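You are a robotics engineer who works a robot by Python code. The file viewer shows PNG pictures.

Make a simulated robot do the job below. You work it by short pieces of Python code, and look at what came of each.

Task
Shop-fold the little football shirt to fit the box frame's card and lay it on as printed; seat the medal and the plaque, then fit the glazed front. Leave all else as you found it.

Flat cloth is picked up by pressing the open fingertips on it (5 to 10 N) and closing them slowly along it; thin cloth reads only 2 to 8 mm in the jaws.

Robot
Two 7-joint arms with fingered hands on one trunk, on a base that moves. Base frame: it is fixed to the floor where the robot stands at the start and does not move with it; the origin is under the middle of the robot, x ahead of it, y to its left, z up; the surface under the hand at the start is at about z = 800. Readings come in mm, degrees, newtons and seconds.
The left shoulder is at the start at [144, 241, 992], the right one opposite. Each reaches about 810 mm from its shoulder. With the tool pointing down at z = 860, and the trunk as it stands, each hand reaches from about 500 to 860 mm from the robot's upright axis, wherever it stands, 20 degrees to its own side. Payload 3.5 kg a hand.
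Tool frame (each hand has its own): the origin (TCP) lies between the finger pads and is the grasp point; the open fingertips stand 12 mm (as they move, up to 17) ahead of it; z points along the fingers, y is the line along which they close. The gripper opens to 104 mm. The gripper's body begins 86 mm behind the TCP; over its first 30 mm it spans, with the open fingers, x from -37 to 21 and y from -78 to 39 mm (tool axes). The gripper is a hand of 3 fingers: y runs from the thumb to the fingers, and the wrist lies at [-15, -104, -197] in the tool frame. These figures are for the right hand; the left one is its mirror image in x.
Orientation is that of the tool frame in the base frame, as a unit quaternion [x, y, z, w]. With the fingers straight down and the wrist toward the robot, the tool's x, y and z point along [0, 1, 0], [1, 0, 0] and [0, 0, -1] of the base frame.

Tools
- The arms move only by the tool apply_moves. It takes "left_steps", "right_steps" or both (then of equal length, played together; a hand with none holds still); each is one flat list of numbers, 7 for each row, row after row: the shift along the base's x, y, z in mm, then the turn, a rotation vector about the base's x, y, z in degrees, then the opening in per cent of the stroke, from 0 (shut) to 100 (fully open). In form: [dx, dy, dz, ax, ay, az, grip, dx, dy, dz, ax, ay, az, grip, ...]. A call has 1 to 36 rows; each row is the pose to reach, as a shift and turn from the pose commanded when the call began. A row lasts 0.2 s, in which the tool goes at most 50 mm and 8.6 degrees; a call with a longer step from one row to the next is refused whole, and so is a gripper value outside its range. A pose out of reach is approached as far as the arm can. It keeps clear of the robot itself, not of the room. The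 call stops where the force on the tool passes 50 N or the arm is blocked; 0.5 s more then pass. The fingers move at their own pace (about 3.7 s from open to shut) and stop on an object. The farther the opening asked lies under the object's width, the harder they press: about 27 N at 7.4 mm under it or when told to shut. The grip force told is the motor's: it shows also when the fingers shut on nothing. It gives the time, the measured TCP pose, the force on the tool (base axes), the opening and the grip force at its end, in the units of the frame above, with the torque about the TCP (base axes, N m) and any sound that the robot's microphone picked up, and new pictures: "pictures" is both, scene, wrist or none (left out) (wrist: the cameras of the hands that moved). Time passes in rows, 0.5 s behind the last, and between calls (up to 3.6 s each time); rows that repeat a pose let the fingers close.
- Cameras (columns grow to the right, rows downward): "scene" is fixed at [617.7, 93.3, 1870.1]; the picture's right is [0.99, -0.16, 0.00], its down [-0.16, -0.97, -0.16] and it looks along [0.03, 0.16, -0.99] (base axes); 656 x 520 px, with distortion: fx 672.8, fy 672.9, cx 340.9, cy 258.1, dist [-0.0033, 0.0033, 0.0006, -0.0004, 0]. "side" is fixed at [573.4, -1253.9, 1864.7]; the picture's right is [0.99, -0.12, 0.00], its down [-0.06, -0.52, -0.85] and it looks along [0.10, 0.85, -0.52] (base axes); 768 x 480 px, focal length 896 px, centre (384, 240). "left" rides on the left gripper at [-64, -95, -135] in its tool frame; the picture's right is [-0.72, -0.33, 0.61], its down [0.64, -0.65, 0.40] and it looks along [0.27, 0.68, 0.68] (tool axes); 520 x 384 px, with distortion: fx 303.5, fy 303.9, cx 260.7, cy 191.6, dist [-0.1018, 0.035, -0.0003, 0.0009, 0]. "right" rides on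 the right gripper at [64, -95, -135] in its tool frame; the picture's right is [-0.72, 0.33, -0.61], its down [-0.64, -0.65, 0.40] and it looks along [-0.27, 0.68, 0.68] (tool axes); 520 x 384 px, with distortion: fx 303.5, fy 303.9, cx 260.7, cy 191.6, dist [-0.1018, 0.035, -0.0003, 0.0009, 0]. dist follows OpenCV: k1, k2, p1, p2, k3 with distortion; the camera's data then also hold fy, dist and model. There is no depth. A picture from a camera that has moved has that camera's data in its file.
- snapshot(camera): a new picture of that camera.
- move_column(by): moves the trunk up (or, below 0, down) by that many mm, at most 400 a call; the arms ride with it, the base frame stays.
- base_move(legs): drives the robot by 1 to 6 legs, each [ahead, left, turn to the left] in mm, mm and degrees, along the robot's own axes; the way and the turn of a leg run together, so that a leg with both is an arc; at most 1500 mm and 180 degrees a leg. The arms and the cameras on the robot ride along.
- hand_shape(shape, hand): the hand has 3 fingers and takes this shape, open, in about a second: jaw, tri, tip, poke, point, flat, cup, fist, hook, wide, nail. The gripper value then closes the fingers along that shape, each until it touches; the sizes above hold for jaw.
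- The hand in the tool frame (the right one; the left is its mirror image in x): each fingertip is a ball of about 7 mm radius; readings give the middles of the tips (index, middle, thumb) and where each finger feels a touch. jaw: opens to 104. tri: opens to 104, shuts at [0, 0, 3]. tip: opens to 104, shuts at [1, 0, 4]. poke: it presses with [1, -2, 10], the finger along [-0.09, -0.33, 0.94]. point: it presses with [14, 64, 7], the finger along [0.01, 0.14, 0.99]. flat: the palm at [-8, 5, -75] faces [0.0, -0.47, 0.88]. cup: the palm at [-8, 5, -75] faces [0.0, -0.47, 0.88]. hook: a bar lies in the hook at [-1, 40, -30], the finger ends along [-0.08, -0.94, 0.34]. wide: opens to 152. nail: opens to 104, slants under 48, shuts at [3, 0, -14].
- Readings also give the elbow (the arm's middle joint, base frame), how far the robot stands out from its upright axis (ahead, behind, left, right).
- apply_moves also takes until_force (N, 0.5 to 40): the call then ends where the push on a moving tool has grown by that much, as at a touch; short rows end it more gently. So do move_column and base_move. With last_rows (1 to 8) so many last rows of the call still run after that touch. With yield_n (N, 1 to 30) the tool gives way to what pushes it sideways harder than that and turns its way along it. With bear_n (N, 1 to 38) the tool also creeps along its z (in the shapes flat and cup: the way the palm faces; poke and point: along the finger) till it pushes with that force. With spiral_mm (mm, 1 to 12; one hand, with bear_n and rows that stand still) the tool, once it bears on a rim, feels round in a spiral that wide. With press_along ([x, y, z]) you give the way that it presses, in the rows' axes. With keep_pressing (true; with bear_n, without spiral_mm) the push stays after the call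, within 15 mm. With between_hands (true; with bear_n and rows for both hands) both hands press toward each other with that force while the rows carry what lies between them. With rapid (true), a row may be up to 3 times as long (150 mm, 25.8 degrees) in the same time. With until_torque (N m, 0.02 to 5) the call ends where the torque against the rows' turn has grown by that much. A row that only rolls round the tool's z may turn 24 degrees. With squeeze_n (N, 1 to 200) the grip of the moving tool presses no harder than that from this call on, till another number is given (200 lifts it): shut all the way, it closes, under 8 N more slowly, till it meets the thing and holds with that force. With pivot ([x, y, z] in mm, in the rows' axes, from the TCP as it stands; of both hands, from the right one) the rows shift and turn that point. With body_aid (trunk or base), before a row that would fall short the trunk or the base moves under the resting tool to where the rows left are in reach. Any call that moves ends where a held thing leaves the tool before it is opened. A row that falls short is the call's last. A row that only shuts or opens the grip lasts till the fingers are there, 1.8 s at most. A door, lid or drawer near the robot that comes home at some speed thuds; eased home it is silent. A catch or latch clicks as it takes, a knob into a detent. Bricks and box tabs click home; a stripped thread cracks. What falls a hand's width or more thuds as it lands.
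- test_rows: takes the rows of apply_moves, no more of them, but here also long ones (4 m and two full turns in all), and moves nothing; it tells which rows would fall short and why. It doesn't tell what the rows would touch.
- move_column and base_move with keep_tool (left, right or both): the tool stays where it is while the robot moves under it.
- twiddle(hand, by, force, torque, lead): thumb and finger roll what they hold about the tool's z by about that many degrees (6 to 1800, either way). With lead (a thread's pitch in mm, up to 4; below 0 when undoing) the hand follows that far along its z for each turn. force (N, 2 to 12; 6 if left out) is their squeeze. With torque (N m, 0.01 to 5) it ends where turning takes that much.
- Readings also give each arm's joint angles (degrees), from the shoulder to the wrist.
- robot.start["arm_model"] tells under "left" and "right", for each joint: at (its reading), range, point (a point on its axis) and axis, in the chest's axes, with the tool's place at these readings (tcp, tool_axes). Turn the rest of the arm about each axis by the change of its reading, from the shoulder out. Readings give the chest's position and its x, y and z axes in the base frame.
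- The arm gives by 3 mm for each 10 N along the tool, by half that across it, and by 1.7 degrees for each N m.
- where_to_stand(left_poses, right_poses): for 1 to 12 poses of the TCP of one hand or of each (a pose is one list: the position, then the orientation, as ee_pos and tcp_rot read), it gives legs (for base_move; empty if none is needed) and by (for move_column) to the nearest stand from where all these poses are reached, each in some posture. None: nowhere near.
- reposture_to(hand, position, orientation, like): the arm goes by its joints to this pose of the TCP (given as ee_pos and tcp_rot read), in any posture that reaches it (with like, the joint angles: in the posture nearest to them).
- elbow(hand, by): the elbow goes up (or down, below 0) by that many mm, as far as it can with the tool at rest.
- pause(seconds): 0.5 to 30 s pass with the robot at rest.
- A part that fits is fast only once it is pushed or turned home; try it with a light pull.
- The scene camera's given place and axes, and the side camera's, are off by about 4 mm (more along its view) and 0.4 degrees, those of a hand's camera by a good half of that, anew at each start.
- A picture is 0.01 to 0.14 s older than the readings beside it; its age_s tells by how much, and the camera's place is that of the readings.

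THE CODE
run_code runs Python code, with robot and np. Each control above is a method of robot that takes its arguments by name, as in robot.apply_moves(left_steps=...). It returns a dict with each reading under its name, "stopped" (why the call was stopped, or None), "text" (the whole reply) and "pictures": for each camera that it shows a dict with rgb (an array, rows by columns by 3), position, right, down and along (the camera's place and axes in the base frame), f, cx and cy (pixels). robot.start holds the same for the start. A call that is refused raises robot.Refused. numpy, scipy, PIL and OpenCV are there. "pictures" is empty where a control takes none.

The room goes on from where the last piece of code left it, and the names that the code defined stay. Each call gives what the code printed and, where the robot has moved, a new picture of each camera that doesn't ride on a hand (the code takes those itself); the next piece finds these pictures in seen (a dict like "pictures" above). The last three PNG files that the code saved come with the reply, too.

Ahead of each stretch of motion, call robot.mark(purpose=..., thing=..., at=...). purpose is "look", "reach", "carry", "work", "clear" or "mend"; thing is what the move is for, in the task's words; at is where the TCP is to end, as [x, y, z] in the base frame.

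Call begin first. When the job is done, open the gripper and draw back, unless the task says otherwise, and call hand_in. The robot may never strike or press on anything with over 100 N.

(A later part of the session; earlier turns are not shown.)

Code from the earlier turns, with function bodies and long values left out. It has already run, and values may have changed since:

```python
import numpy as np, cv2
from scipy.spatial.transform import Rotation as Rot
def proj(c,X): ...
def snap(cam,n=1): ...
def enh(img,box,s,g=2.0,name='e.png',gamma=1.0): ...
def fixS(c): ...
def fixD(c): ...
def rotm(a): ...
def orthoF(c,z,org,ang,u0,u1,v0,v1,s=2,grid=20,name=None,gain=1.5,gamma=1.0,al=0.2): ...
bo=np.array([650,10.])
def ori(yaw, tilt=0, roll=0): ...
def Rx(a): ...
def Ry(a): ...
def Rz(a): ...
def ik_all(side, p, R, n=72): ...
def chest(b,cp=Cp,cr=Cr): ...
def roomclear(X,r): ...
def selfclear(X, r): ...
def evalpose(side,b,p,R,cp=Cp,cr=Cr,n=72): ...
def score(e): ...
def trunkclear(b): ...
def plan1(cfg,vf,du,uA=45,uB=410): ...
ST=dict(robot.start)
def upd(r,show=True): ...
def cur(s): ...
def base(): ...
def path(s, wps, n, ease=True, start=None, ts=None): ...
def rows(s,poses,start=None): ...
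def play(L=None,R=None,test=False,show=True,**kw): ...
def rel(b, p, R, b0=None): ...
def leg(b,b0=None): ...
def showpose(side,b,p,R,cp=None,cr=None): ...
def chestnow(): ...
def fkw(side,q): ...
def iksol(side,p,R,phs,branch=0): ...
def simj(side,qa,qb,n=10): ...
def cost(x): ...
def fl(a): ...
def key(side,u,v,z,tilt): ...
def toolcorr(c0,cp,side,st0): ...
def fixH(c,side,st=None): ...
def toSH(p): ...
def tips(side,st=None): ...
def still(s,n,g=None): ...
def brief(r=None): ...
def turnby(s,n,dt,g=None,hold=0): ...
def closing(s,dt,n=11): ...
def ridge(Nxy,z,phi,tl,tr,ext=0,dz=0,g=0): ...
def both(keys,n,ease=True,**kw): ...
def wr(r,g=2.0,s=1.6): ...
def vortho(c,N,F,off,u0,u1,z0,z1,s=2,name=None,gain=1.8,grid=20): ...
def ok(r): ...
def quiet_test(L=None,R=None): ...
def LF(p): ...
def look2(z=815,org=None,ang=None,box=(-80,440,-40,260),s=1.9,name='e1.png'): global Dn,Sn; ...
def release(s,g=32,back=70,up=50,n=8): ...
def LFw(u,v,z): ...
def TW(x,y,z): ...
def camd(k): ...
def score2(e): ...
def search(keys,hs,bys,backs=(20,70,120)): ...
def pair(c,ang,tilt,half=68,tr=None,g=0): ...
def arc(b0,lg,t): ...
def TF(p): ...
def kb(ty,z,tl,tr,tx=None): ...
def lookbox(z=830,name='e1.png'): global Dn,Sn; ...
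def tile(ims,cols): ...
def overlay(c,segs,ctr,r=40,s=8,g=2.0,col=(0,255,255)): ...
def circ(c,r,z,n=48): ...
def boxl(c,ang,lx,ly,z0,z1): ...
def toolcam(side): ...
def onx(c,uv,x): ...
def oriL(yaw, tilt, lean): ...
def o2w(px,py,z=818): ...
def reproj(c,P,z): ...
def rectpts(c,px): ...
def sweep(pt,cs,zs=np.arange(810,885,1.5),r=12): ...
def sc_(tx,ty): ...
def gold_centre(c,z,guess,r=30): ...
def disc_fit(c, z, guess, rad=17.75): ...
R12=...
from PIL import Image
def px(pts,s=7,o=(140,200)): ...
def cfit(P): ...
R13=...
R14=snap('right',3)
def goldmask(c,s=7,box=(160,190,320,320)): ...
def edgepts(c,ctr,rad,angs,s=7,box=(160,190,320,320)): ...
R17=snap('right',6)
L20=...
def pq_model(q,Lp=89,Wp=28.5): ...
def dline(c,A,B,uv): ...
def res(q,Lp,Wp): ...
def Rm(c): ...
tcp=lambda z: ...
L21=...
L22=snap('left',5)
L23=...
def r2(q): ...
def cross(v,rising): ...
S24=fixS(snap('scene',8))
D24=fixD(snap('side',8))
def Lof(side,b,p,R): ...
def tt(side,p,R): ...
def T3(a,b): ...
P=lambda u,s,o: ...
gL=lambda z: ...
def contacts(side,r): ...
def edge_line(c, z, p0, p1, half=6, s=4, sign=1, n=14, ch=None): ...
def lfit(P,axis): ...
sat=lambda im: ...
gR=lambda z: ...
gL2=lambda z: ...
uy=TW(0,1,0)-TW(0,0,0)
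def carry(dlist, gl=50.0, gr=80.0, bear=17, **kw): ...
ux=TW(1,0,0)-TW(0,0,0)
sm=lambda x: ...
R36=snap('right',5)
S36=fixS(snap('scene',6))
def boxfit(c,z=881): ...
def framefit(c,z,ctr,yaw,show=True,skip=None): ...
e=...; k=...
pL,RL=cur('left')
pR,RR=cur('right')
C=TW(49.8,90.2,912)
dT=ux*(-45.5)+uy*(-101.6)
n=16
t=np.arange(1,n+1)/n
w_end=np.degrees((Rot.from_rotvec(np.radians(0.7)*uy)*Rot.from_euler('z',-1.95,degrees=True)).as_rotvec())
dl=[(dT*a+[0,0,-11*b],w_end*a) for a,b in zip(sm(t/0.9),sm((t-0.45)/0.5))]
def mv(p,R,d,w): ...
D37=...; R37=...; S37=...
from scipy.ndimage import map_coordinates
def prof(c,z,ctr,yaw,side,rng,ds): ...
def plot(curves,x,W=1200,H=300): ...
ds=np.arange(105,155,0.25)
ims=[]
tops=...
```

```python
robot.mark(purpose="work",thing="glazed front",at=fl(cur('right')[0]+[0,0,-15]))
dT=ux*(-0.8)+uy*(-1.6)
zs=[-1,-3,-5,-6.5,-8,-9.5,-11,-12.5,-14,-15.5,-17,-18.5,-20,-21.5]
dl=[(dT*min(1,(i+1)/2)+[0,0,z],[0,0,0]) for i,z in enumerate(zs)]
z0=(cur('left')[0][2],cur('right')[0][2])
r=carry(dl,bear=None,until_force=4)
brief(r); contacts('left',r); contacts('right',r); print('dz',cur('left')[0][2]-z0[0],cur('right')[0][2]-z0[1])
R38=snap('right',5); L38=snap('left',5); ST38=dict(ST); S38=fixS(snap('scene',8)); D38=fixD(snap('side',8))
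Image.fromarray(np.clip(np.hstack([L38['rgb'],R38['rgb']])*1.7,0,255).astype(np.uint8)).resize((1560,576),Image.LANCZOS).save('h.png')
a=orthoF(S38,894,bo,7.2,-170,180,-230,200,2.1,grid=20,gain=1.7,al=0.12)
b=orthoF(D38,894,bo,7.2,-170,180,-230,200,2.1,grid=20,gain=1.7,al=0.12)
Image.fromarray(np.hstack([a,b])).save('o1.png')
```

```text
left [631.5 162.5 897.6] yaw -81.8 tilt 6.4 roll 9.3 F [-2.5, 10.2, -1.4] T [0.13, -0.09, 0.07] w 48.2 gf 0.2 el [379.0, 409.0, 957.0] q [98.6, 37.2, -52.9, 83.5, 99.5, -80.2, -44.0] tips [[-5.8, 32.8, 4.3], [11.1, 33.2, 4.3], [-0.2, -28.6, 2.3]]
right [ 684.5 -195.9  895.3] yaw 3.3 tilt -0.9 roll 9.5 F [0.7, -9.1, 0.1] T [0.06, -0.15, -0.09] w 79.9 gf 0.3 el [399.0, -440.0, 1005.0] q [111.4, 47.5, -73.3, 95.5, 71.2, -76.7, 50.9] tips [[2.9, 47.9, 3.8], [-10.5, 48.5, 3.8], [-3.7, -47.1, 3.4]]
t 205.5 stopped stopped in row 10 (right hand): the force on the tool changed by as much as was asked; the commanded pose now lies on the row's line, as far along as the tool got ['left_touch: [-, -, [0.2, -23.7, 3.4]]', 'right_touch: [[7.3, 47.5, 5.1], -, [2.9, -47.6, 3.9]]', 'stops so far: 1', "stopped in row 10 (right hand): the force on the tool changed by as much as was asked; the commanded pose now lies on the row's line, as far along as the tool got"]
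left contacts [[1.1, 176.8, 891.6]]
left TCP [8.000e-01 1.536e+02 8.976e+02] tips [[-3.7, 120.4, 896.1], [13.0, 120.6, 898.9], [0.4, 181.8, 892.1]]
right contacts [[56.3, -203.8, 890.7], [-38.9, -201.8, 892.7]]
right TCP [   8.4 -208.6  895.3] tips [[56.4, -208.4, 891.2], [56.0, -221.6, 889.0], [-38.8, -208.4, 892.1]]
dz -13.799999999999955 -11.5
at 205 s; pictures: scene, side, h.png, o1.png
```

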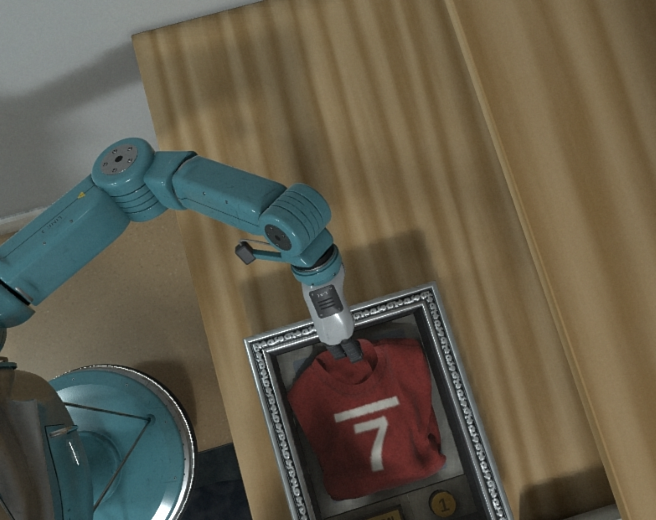

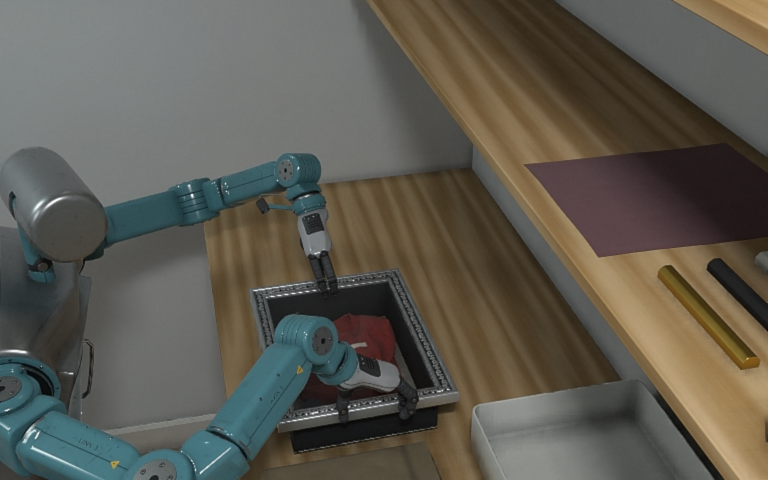

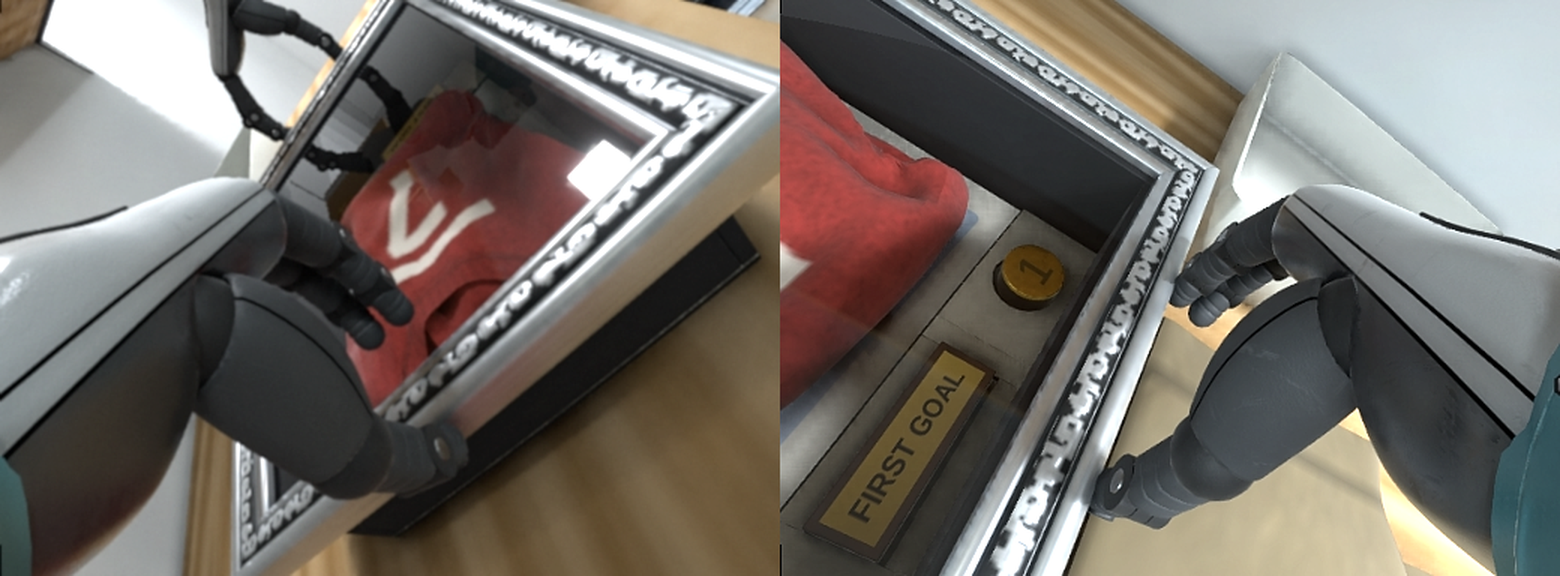

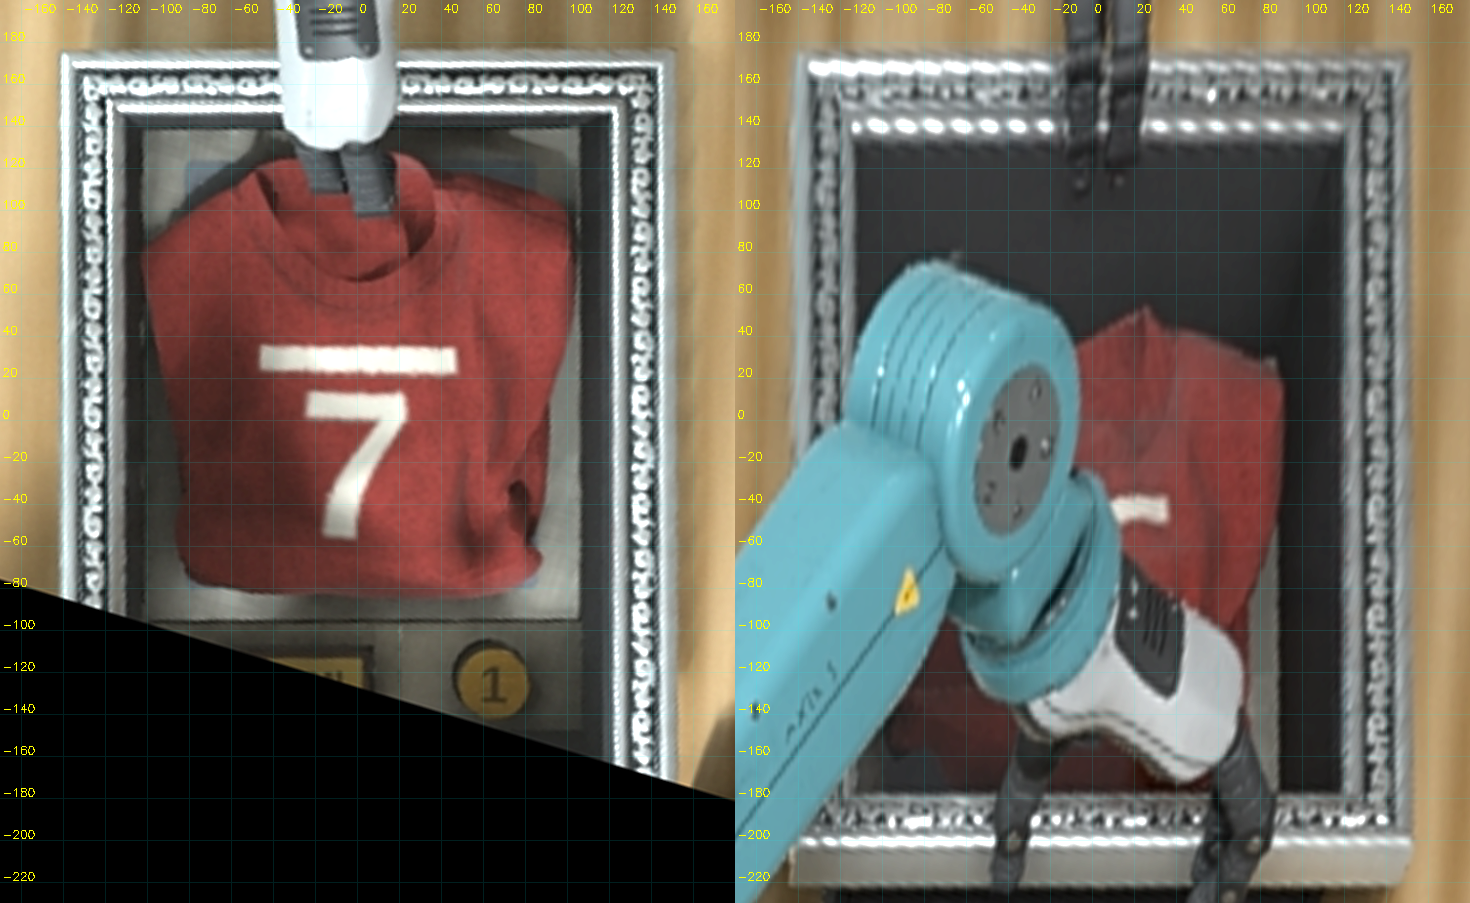

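```python
def fmeas(S,D,zb,ctr,yaw,bottom=True):
    # zb: assumed height of the front's underside
    ds=np.arange(105,155,0.25); ctr=np.array(ctr,float)
    def orn(c,side,rng,lo,hi):
        d=np.arange(lo,hi,0.1); y=prof(c,zb+16,ctr,yaw,side,rng,d)[:,2]; m=len(d)//2
        i0=y[:m].argmin(); i1=m+y[m:].argmin(); w=np.clip(y[i0:i1]-max(y[i0],y[i1]),0,None); w=np.minimum(w,0.6*w.max()); return (d[i0:i1]*w).sum()/w.sum()
    out={}
    for sd,rngs,lo,hi in [('near',[(30,130),(-65,30)],121,139),('far',[(30,130),(-65,30)],121,139),('top',[(-110,-40),(40,110)],164,183)]:
        try: out[sd]=[round(orn(S,sd,r_,lo,hi),2) for r_ in rngs]
        except Exception as e: out[sd]=None
    print('scene ornament',out)
    W=lambda x,y: ctr+rotm(yaw)@np.array([x,y])
    for rng in [(-130,-40),(40,130)]:
        P=(edge_line(D,zb+16,W(rng[0],188),W(rng[1],188),half=9,sign=1,n=8,ch=sat)-ctr)@rotm(yaw); print(' side top silhouette',rng,np.median(P[:,1]).round(2))
    if bottom:
        for rng in [(-105,-60),(-20,30),(85,112)]:
            P=(edge_line(D,zb,W(rng[0],-189),W(rng[1],-189),half=8,sign=1,n=6)-ctr)@rotm(yaw); print(' side bottom lower edge',rng,np.median(P[:,1]).round(2))
print('table'); fmeas(S24,D24,800,(318.5,-8.5),-0.7,False)
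print('hover'); fmeas(S37,D37,890,(5.1,-9.5),0.1)
print('now'); fmeas(S38,D38,877,(4.3,-13.5),0.1)
i1=np.clip(R38['rgb']*2.6,0,255).astype(np.uint8); i2=np.clip(L38['rgb']*2.6,0,255).astype(np.uint8)
Image.fromarray(np.hstack([np.array(Image.fromarray(i1).crop((140,40,300,230)).resize((720,855),Image.BICUBIC)),np.array(Image.fromarray(i2).crop((160,0,320,190)).resize((720,855),Image.BICUBIC))])).save('e3.png')
```

```text
table
code120:6: RuntimeWarning: invalid value encountered in scalar divide
  i0=y[:m].argmin(); i1=m+y[m:].argmin(); w=np.clip(y[i0:i1]-max(y[i0],y[i1]),0,None); w=np.minimum(w,0.6*w.max()); return (d[i0:i1]*w).sum()/w.sum()
scene ornament {'near': [np.float64(130.18), np.float64(130.56)], 'far': [np.float64(nan), np.float64(129.98)], 'top': [np.float64(170.1), np.float64(171.32)]}
 side top silhouette (-130, -40) 185.15
 side top silhouette (40, 130) 187.91
hover
scene ornament {'near': [np.float64(130.51), np.float64(130.58)], 'far': [np.float64(130.23), np.float64(130.16)], 'top': [np.float64(172.27), np.float64(171.84)]}
 side top silhouette (-130, -40) 189.52
 side top silhouette (40, 130) 188.29
 side bottom lower edge (-105, -60) -192.07
 side bottom lower edge (-20, 30) -192.86
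 side bottom lower edge (85, 112) -193.93
now
scene ornament {'near': [np.float64(130.14), np.float64(130.13)], 'far': [np.float64(131.16), np.float64(131.22)], 'top': [np.float64(172.11), np.float64(171.95)]}
 side top silhouette (-130, -40) 190.65
 side top silhouette (40, 130) 191.6
 side bottom lower edge (-105, -60) -190.9
 side bottom lower edge (-20, 30) -190.97
 side bottom lower edge (85, 112) -191.18
at 205 s; pictures: e3.png
```

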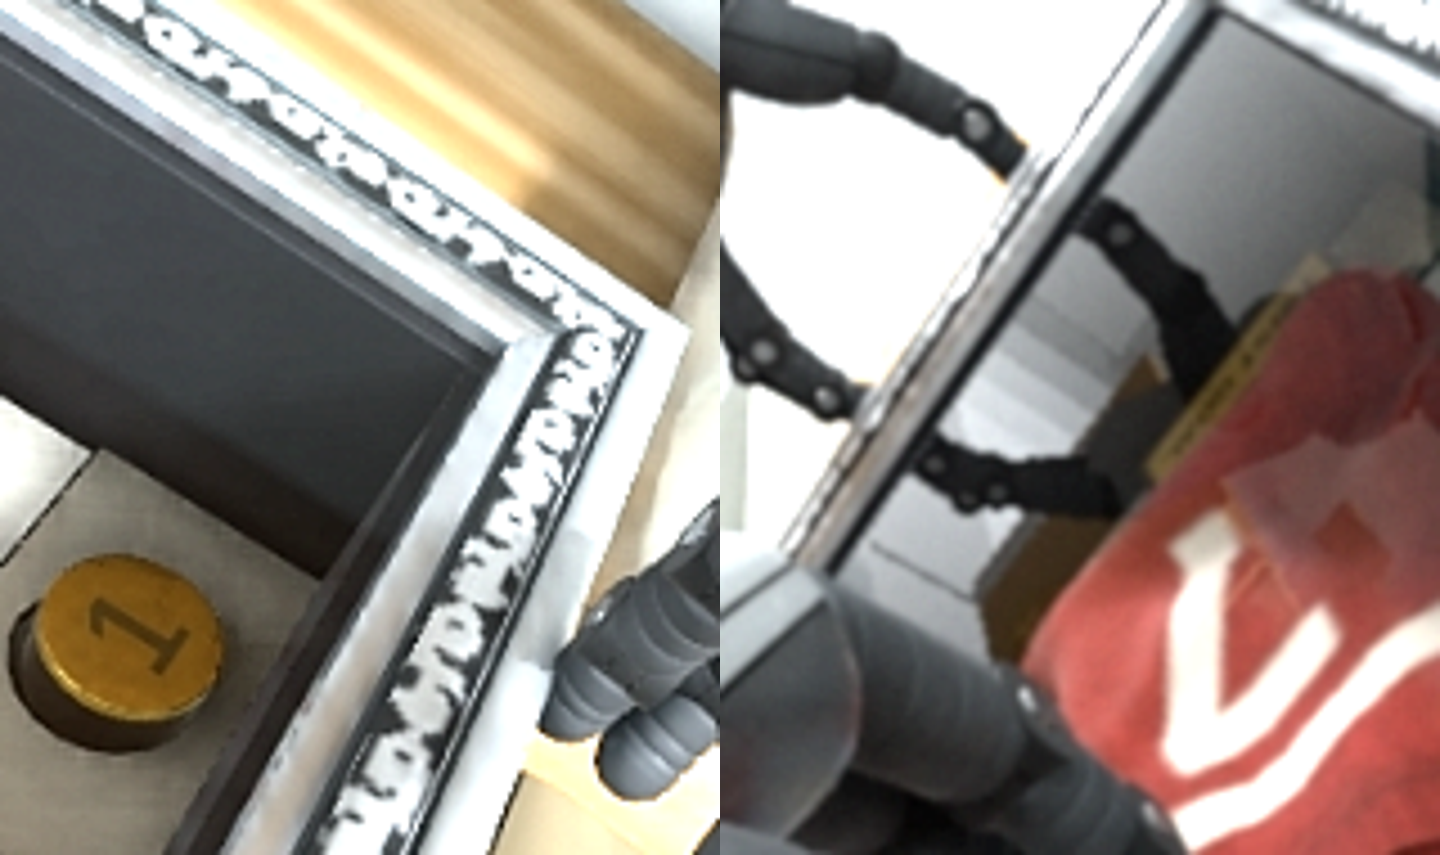

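```python
Ls=[];Rs_=[]
for i in range(1,8):
    f=i/7; s_=min(1,i/3)
    Ls+=fl(uy*(0.5*s_)+[0,0,-8*f])+[0,0,0,50.]; Rs_+=fl(uy*(3.0*s_)+[0,0,-4.5*f])+[0,0,0,80.]
z0=(cur('left')[0][2],cur('right')[0][2])
r=robot.apply_moves(left_steps=Ls,right_steps=Rs_,until_force=8); upd(r,False)
brief(r); contacts('left',r); contacts('right',r); print('dz',cur('left')[0][2]-z0[0],cur('right')[0][2]-z0[1])
R39=snap('right',5); L39=snap('left',5); ST39=dict(ST); S39=fixS(snap('scene',8)); D39=fixD(snap('side',8))
fmeas(S39,D39,877,(4.3,-13.5),0.1)
print([l for l in r['text'].split('\n') if 'sound' in l or 'heard' in l or 'click' in l])
```

```text
left [631.1 161.1 895.5] yaw -81.8 tilt 6.6 roll 9.5 F [-2.2, 6.9, 7.0] T [0.14, -0.03, 0.03] w 51.8 gf 0.1 el [379.0, 410.0, 955.0] q [98.1, 37.3, -52.9, 83.8, 99.3, -79.7, -44.2] tips [[-5.8, 32.8, 4.3], [11.1, 33.2, 4.3], [0.2, -33.5, 2.8]]
right [ 683.2 -193.2  894.1] yaw 3.4 tilt -0.7 roll 9.6 F [1.1, -8.8, 4.8] T [0.04, -0.08, -0.08] w 79.9 gf 0.4 el [400.0, -440.0, 1004.0] q [111.1, 47.4, -73.3, 96.0, 70.8, -76.5, 51.5] tips [[3.7, 47.8, 3.7], [-10.5, 48.5, 3.8], [-3.7, -47.1, 3.4]]
t 207.2 stopped None ['left_touch: [[-10.1, 35.3, 12.4], -, [0.0, -27.5, 3.9]]', 'right_touch: [[8.1, 48.7, 4.9], -, [2.0, -47.1, 4.1]]', 'stops so far: 1']
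left contacts [[-7.1, 115.5, 885.7], [0.4, 179.2, 888.5]]
left TCP [2.000e-01 1.523e+02 8.955e+02] tips [[-4.2, 119.0, 894.1], [12.4, 119.2, 896.9], [0.3, 185.3, 889.0]]
right contacts [[56.6, -200.2, 890.0], [-39.4, -200.0, 891.0]]
right TCP [   7.5 -205.8  894.1] tips [[55.4, -204.7, 890.5], [55.1, -218.7, 888.0], [-39.8, -205.7, 890.7]]
dz -2.1000000000000227 -1.1999999999999318
scene ornament {'near': [np.float64(130.75), np.float64(130.72)], 'far': [np.float64(130.47), np.float64(130.47)], 'top': [np.float64(175.25), np.float64(174.92)]}
 side top silhouette (-130, -40) 193.84
 side top silhouette (40, 130) 194.37
 side bottom lower edge (-105, -60) -187.73
 side bottom lower edge (-20, 30) -187.82
 side bottom lower edge (85, 112) -188.02
[]
at 207 s; pictures: scene, side
```

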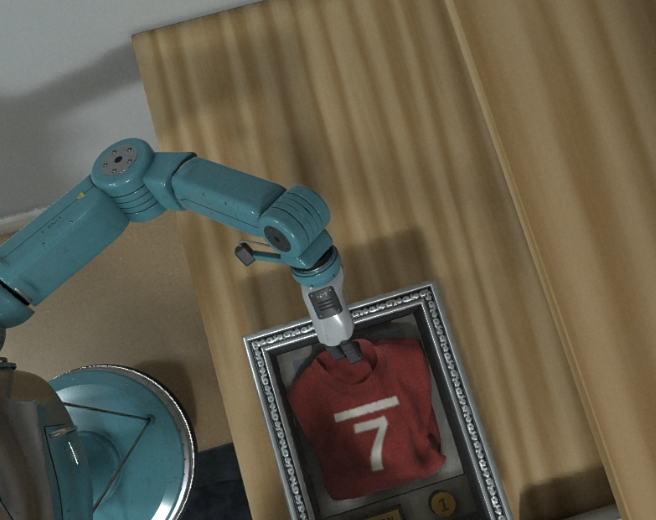

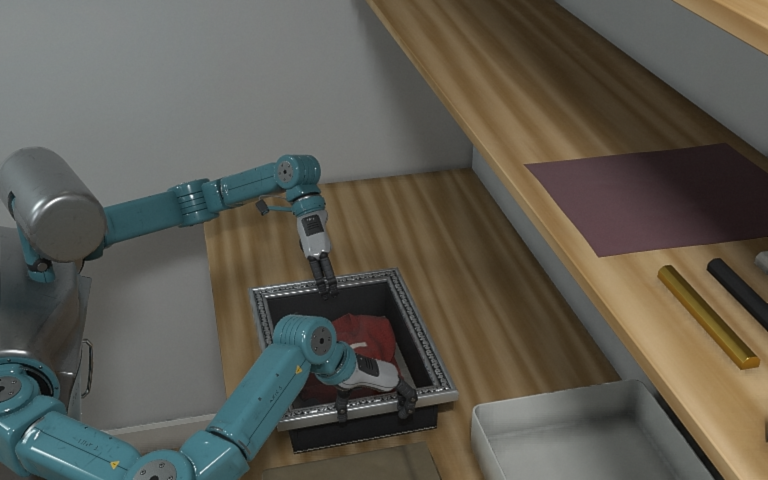

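```python
ims=[]
for c in [R12,R13,R14,R17,R36,R37,R39]:
    a=orthoF(c,881,bo,7.2,104,140,-150,-60,5.5,grid=5,gain=4.0,al=0.1); ims.append(a); print(TF(c['position']).round())
ims2=[]
for c in [L20,L21,L22,L23]:
    a=orthoF(c,881,bo,7.2,-128,-65,-190,-150,5.5,grid=5,gain=4.0,al=0.1); ims2.append(a); print(TF(c['position']).round())
A=np.hstack(ims); B=np.hstack(ims2); w=min(A.shape[1],B.shape[1])
Image.fromarray(np.vstack([A[:,:w],B[:,:w]])).save('o1.png')
```

```text
[ -29.  -64. 1034.]
[-26. -69. 970.]
[-25. -68. 952.]
[-26. -65. 994.]
[ -31.  -56. 1063.]
[ -80. -157. 1052.]
[ -82. -158. 1039.]
[-128. -214. 1037.]
[-131. -218.  970.]
[-131. -218.  953.]
[-131. -209. 1036.]
at 207 s; pictures: o1.png
```

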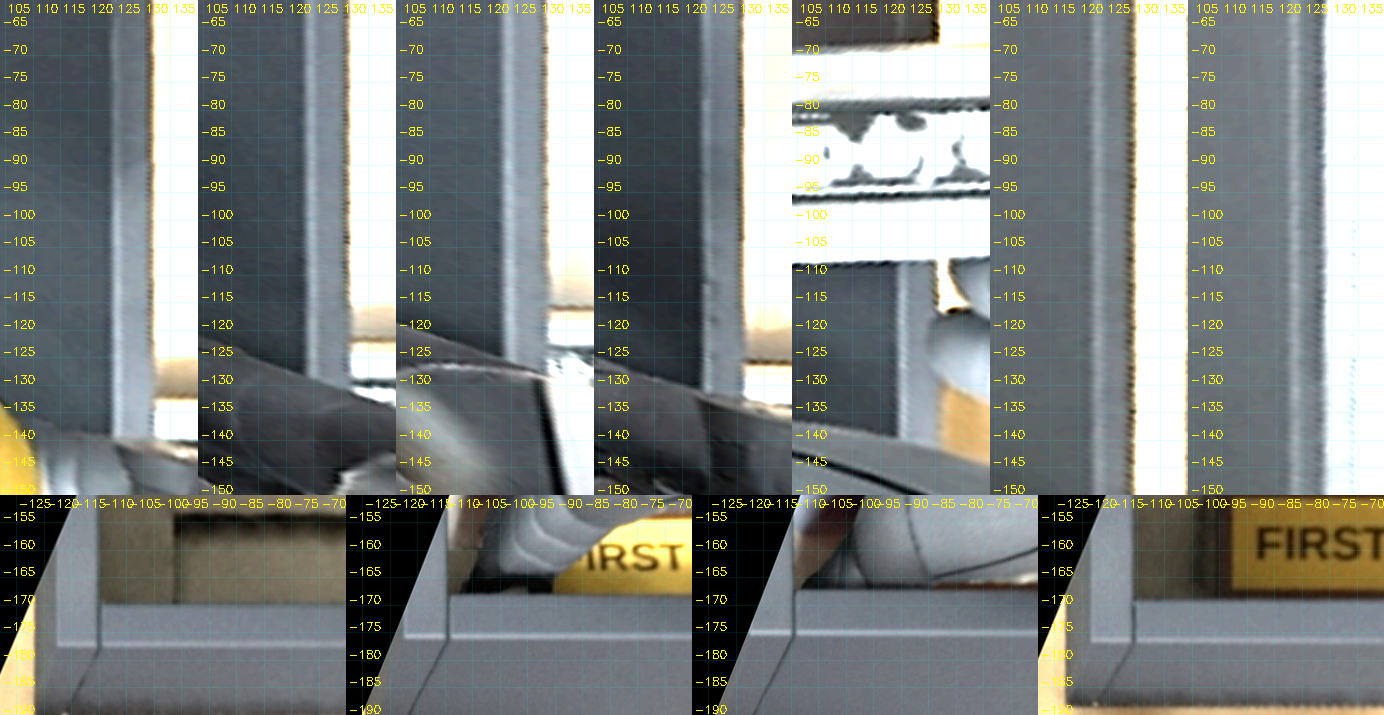

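```python
for c in [S24,S38,S39]:
    k,e=lfit(edge_line(c,809,(-60,-112),(100,-112),sign=1,half=4,n=10),1); k2,e2=lfit(edge_line(c,806,(117,-105),(117,-70),sign=-1,half=4,n=5),0)
    print('card edge',np.polyval(k,20).round(2),np.degrees(k[0]).round(2),e,'| far edge',np.polyval(k2,-90).round(2))
a=orthoF(R39,881,bo,7.2,100,160,-190,60,4,grid=10,gain=3.4,al=0.1)
b=orthoF(L39,881,bo,7.2,-150,-90,-90,160,4,grid=10,gain=3.0,al=0.1)
Image.fromarray(np.hstack([a,b])).save('o1.png')
enh(D39['rgb'],(240,255,470,460),5,2.0,'e1.png')
```

```text
card edge -110.48 0.23 0.07 | far edge 116.1
card edge -110.52 0.19 0.08 | far edge 116.04
card edge -110.14 0.19 0.08 | far edge 117.1
at 207 s; pictures: o1.png, e1.png
```

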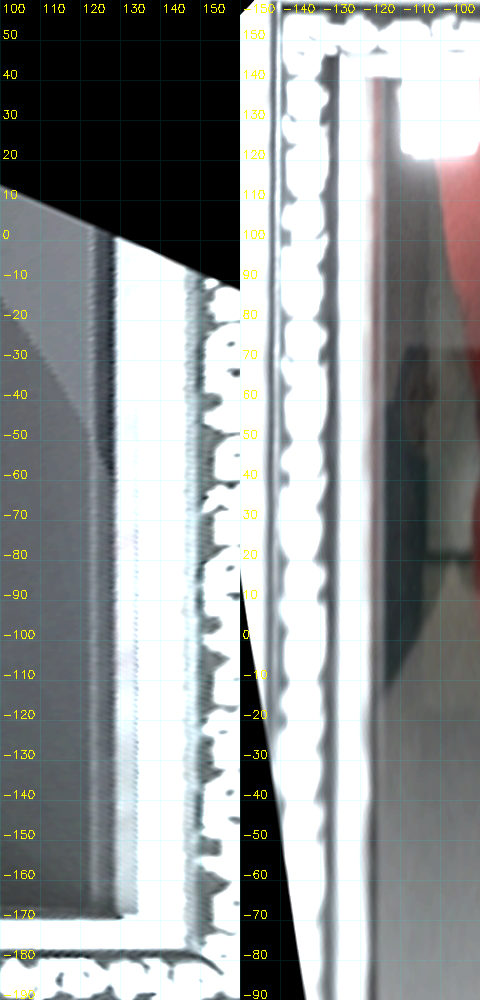

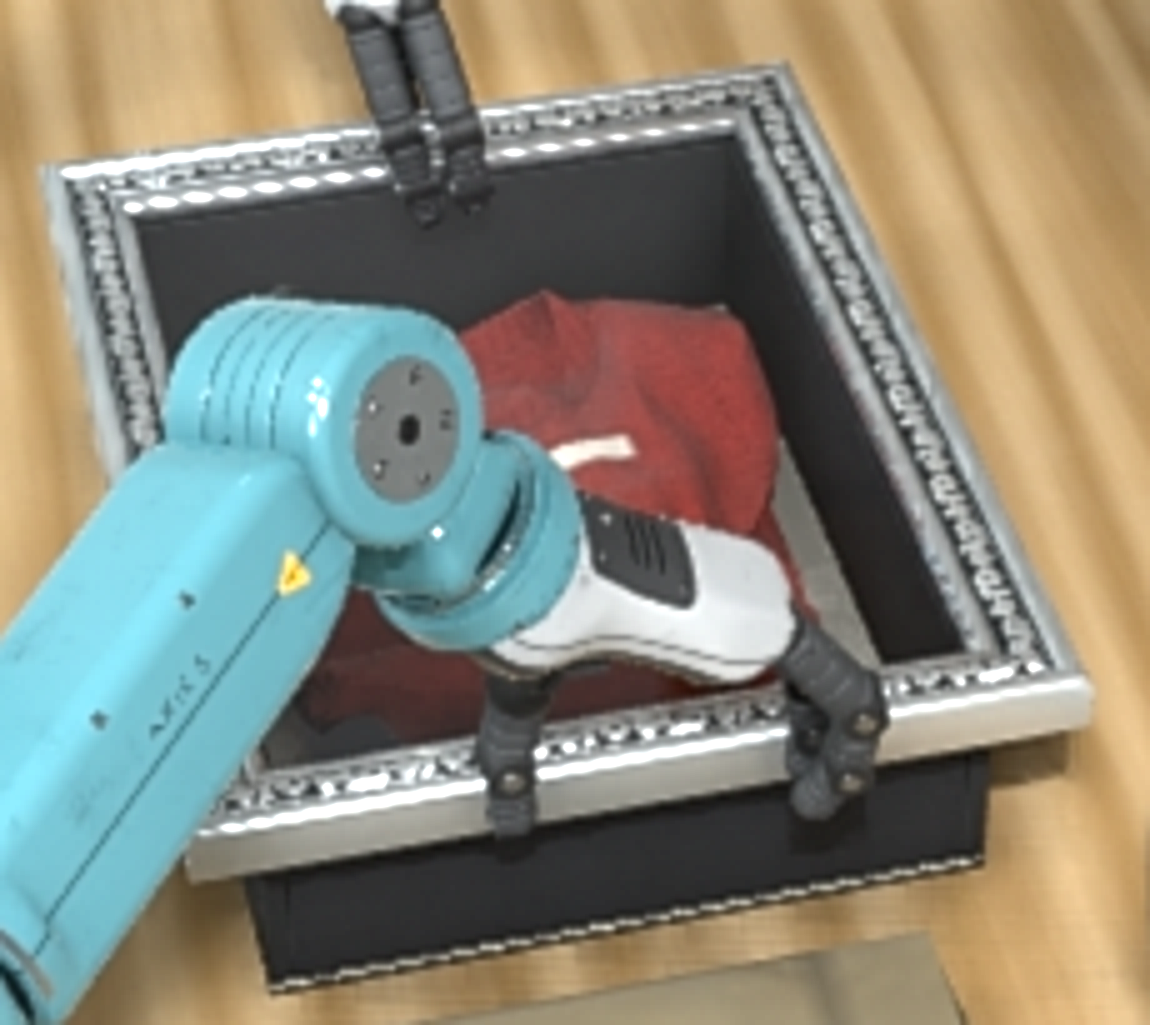

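```python
robot.mark(purpose="work",thing="glazed front",at=fl(TW(7,-182,908)))
pL,RL=cur('left'); pR,RR=cur('right')
wL=np.degrees((ori(-82.6,4,3)*RL.inv()).as_rotvec()); wR=np.degrees((ori(6.5,0,3)*RR.inv()).as_rotvec())
Lk=[(5,3,0),(10,10,0.1),(17,20,0.35),(22,31,0.6),(24,40,0.85),(24,44,1),(22,44,1),(20,44,1)]
Rk=[(3,-4,0),(7,-10,0),(16,-13,0.1),(25,-10,0.35),(29,0,0.65),(29,13,0.9),(26,21,1),(23,22,1)]
Ls=[];Rs_=[]
for (z,y,f),(z2,y2,f2) in zip(Lk,Rk):
    Ls+=fl(uy*y+[0,0,z])+fl(wL*f)+[50.]; Rs_+=fl(uy*y2+[0,0,z2])+fl(wR*f2)+[80.]
r=robot.apply_moves(left_steps=Ls,right_steps=Rs_); upd(r,False)
brief(r); contacts('left',r); contacts('right',r)
S40=fixS(snap('scene',8)); D40=fixD(snap('side',8)); fmeas(S40,D40,877,(4.3,-10.7),0.1)
R40=snap('right',4); L40=snap('left',4)
Image.fromarray(np.clip(np.hstack([L40['rgb'],R40['rgb']])*1.7,0,255).astype(np.uint8)).resize((1560,576),Image.LANCZOS).save('h.png')
```

```text
left [626.  202.6 911.2] yaw -82.8 tilt 4.1 roll 2.7 F [-0.2, -0.4, -0.1] T [0.04, -0.03, 0.0] w 51.5 gf 0.0 el [383.0, 407.0, 974.0] q [102.2, 36.6, -52.2, 73.2, 104.1, -91.0, -48.5] tips [[-5.8, 32.8, 4.3], [11.1, 33.2, 4.3], [0.2, -33.5, 2.8]]
right [ 680.2 -167.2  914.6] yaw 6.9 tilt -0.3 roll 3.1 F [-0.2, -0.5, 0.1] T [0.07, -0.05, 0.04] w 82.2 gf 0.1 el [417.0, -413.0, 1020.0] q [114.9, 41.3, -73.9, 94.8, 69.0, -82.4, 49.6] tips [[5.9, 48.8, 4.5], [-10.5, 48.5, 3.8], [0.2, -49.9, 2.1]]
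t 209.3 stopped None ['stops so far: 1']
left TCP [3.000e-01 1.941e+02 9.112e+02] tips [[-5.2, 161.0, 909.0], [11.6, 160.7, 909.8], [0.6, 227.3, 906.0]]
right TCP [   7.8 -179.6  914.6] tips [[56.6, -173.7, 910.2], [56.2, -190.1, 910.0], [-42.2, -179.0, 912.8]]
scene ornament {'near': [np.float64(131.45), np.float64(131.17)], 'far': [np.float64(129.7), np.float64(130.12)], 'top': [np.float64(171.75), np.float64(171.87)]}
 side top silhouette (-130, -40) 189.87
 side top silhouette (40, 130) 191.6
 side bottom lower edge (-105, -60) -191.19
 side bottom lower edge (-20, 30) -191.11
 side bottom lower edge (85, 112) -191.03
at 209 s; pictures: scene, side, h.png
```

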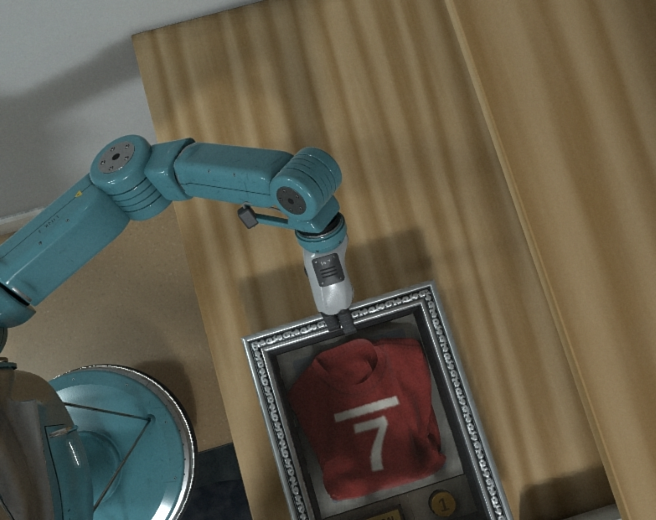

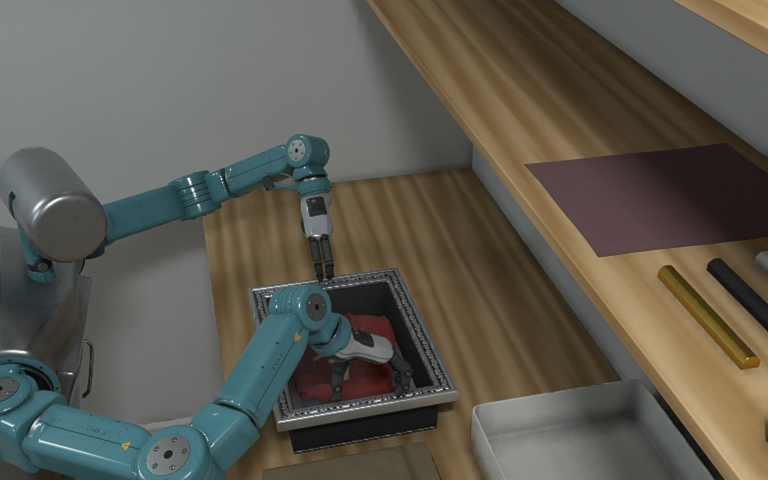

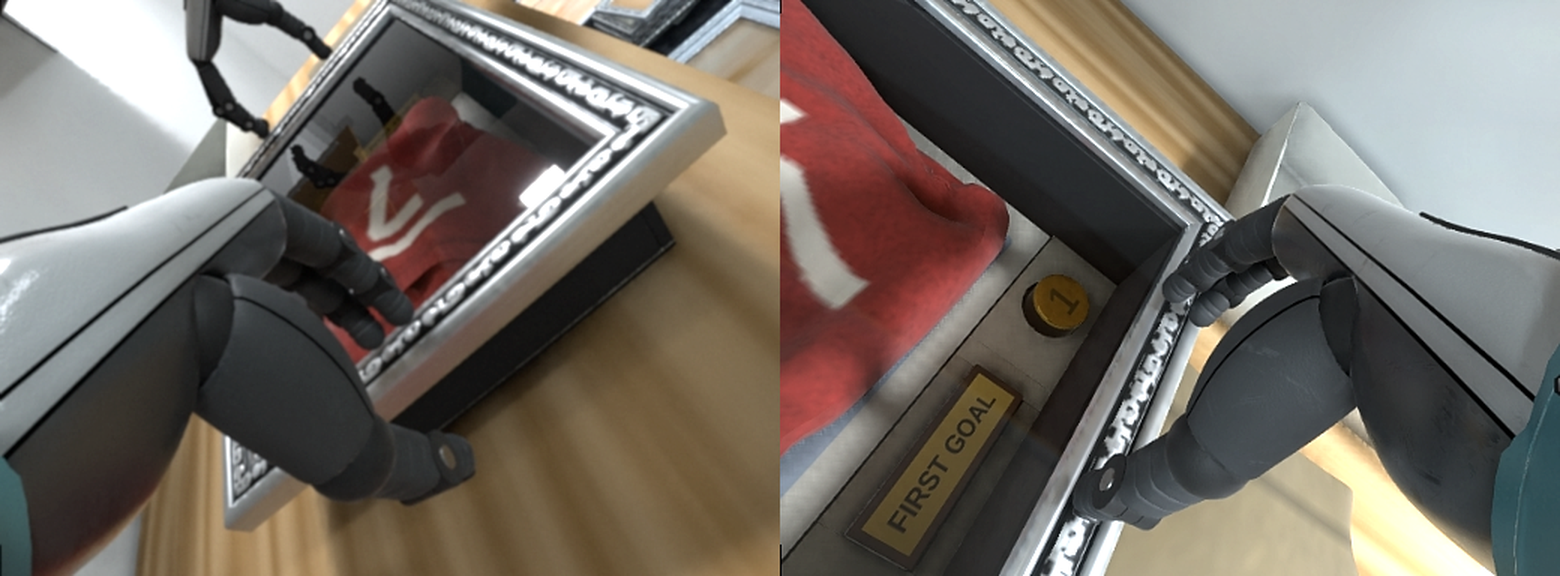

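```python
wR=np.degrees((ori(6.9,1.3,3.1)*cur('right')[1].inv()).as_rotvec())
Ls=[];Rs_=[]
for i in range(11):
    f=min(1,(i+1)/2)
    Ls+=[0,0,-4*f,0,0,0,50.]; Rs_+=[0,0,-3*f]+fl(wR*f)+[80.]
r=robot.apply_moves(left_steps=Ls,right_steps=Rs_,bear_n=18,press_along=[0,0,-1]); upd(r,False)
brief(r); contacts('left',r); contacts('right',r); print(r['text'].split('\n')[-4:])
S41=fixS(snap('scene',8)); D41=fixD(snap('side',8)); fmeas(S41,D41,877,(4.3,-10.7),0.1)
```

```text
left [625.3 202.3 906.9] yaw -82.5 tilt 5.7 roll 3.1 F [2.1, 2.2, 18.3] T [-0.51, 0.05, 0.06] w 50.8 gf 0.0 el [380.0, 410.0, 967.0] q [100.6, 37.3, -51.3, 73.9, 104.5, -89.5, -49.0] tips [[-5.8, 32.8, 4.3], [11.1, 33.2, 4.3], [0.2, -33.5, 2.8]]
right [ 679.3 -167.5  909.5] yaw 7.0 tilt 1.3 roll 3.0 F [2.2, -1.5, 16.1] T [-0.12, 0.5, 0.13] w 81.8 gf 0.0 el [415.0, -417.0, 1014.0] q [113.7, 42.1, -73.9, 96.6, 67.1, -81.1, 50.5] tips [[5.9, 48.8, 4.5], [-10.8, 49.3, 3.9], [-0.8, -49.2, 2.9]]
t 212.1 stopped None ['left_mean force: [1.4, 1.52, 18.28]', 'left_touch: [[-10.5, 34.7, 11.7], -, -]', 'right_mean force: [3.39, -0.98, 17.7]', 'right_touch: [-, [-14.9, 50.2, 12.3], [-2.9, -53.8, 10.2]]', 'stops so far: 1']
left contacts [[-10.0, 158.1, 898.2]]
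left TCP [-4.000e-01  1.939e+02  9.069e+02] tips [[-5.8, 160.8, 905.6], [11.1, 160.5, 906.5], [-0.3, 226.9, 900.8]]
right contacts [[57.3, -194.2, 897.6], [-46.7, -182.0, 897.9]]
right TCP [   6.8 -179.8  909.5] tips [[55.7, -173.8, 906.4], [56.2, -190.5, 906.2], [-42.3, -180.3, 905.4]]
['stands out: [740.0, 240.0, 480.0, 490.0]', 'chest position: [129.8, -10.2, 999.7]', 'chest axes: [[0.9368, 0.053, -0.3458], [-0.0565, 0.9984, -0.0002], [0.3452, 0.0197, 0.9383]]', 'stops so far: 1']
scene ornament {'near': [np.float64(131.64), np.float64(131.34)], 'far': [np.float64(129.56), np.float64(129.93)], 'top': [np.float64(171.67), np.float64(171.79)]}
 side top silhouette (-130, -40) 190.05
 side top silhouette (40, 130) 191.82
 side bottom lower edge (-105, -60) -191.36
 side bottom lower edge (-20, 30) -191.25
 side bottom lower edge (85, 112) -191.24
at 212 s; pictures: scene, side
```

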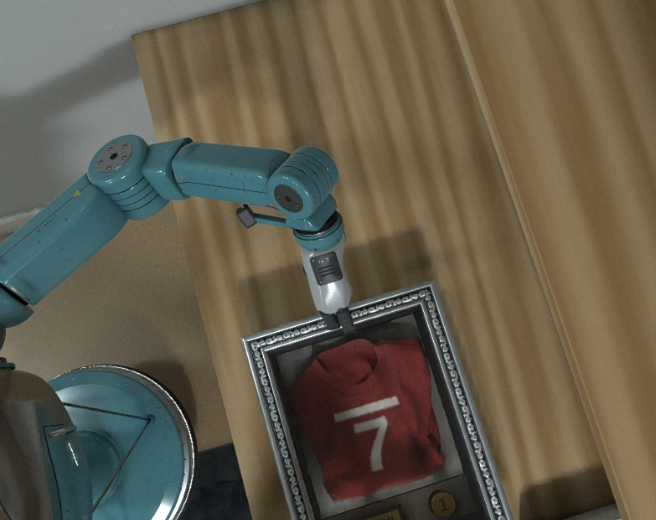

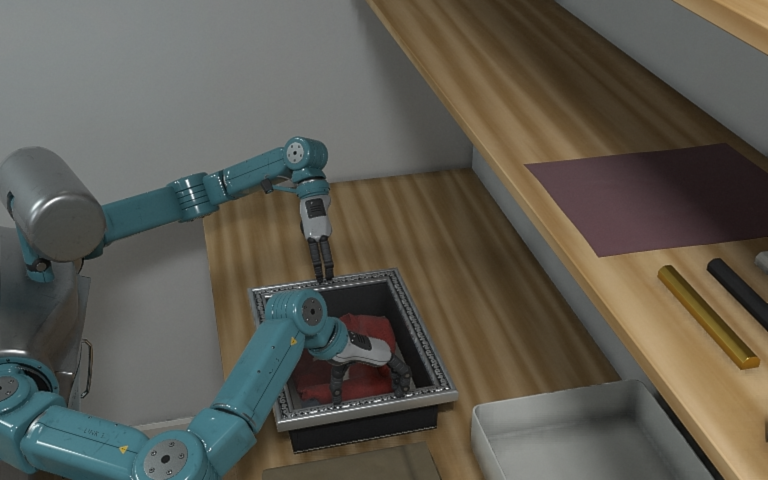

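```python
pL,RL=cur('left'); pR,RR=cur('right')
eL=TW(-5,300,1010); eR=TW(-5,-330,1010)
robot.mark(purpose="clear",thing="glazed front",at=fl(eR))
n=12
Ll_=path('left',[(pL+[0,0,30],RL,55),(pL+[-4,35,80],ori(-75,4,3),80),(eL,ori(-60,3,3),100)],n)
Rr_=path('right',[(pR+[0,0,30],RR,82),(pR+[3,-50,80],ori(10,1,2),92),(eR,ori(18,0,0),100)],n)
if quiet_test(Ll_,Rr_):
    r=play(Ll_,Rr_,show=False); brief(r)
    S42=fixS(snap('scene',10)); D42=fixD(snap('side',10)); fmeas(S42,D42,877,(4.3,-10.7),0.1)
    R42=snap('right',5); L42=snap('left',5)
    Image.fromarray(np.clip(np.hstack([L42['rgb'],R42['rgb']])*1.7,0,255).astype(np.uint8)).resize((1560,576),Image.LANCZOS).save('h.png')
    a=orthoF(S42,830,bo,7.2,-180,190,-230,210,2.1,grid=0,gain=1.9,name='o1.png')
    enh(D42['rgb'],(240,255,470,460),5,2.0,'e1.png')
```

```text
left [607.8 307.5 999.6] yaw -60.2 tilt 1.6 roll 2.8 F [-0.1, -0.8, -0.1] T [0.1, -0.01, 0.01] w 97.0 gf 0.0 el [344.0, 451.0, 1020.0] q [112.8, 47.5, -50.4, 73.8, 100.6, -97.0, -32.4] tips [[-6.4, 58.4, 3.1], [10.8, 60.2, 4.6], [0.1, -59.6, 2.6]]
right [ 686.7 -318.3  999.2] yaw 17.8 tilt 0.1 roll 0.3 F [0.5, -0.2, -0.3] T [0.05, 0.04, 0.04] w 99.0 gf 0.1 el [377.0, -459.0, 1043.0] q [121.2, 51.9, -65.7, 77.7, 82.6, -87.0, 10.6] tips [[6.3, 57.6, 3.4], [-11.5, 57.6, 4.2], [0.3, -59.3, 1.9]]
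t 215.0 stopped None ['stops so far: 1']
scene ornament {'near': [np.float64(131.66), np.float64(131.21)], 'far': [np.float64(129.55), np.float64(130.02)], 'top': [np.float64(171.31), np.float64(171.65)]}
 side top silhouette (-130, -40) 189.28
 side top silhouette (40, 130) 191.29
 side bottom lower edge (-105, -60) -191.71
 side bottom lower edge (-20, 30) -191.46
 side bottom lower edge (85, 112) -191.8
at 219 s; pictures: scene, side, h.png, o1.png, e1.png
```

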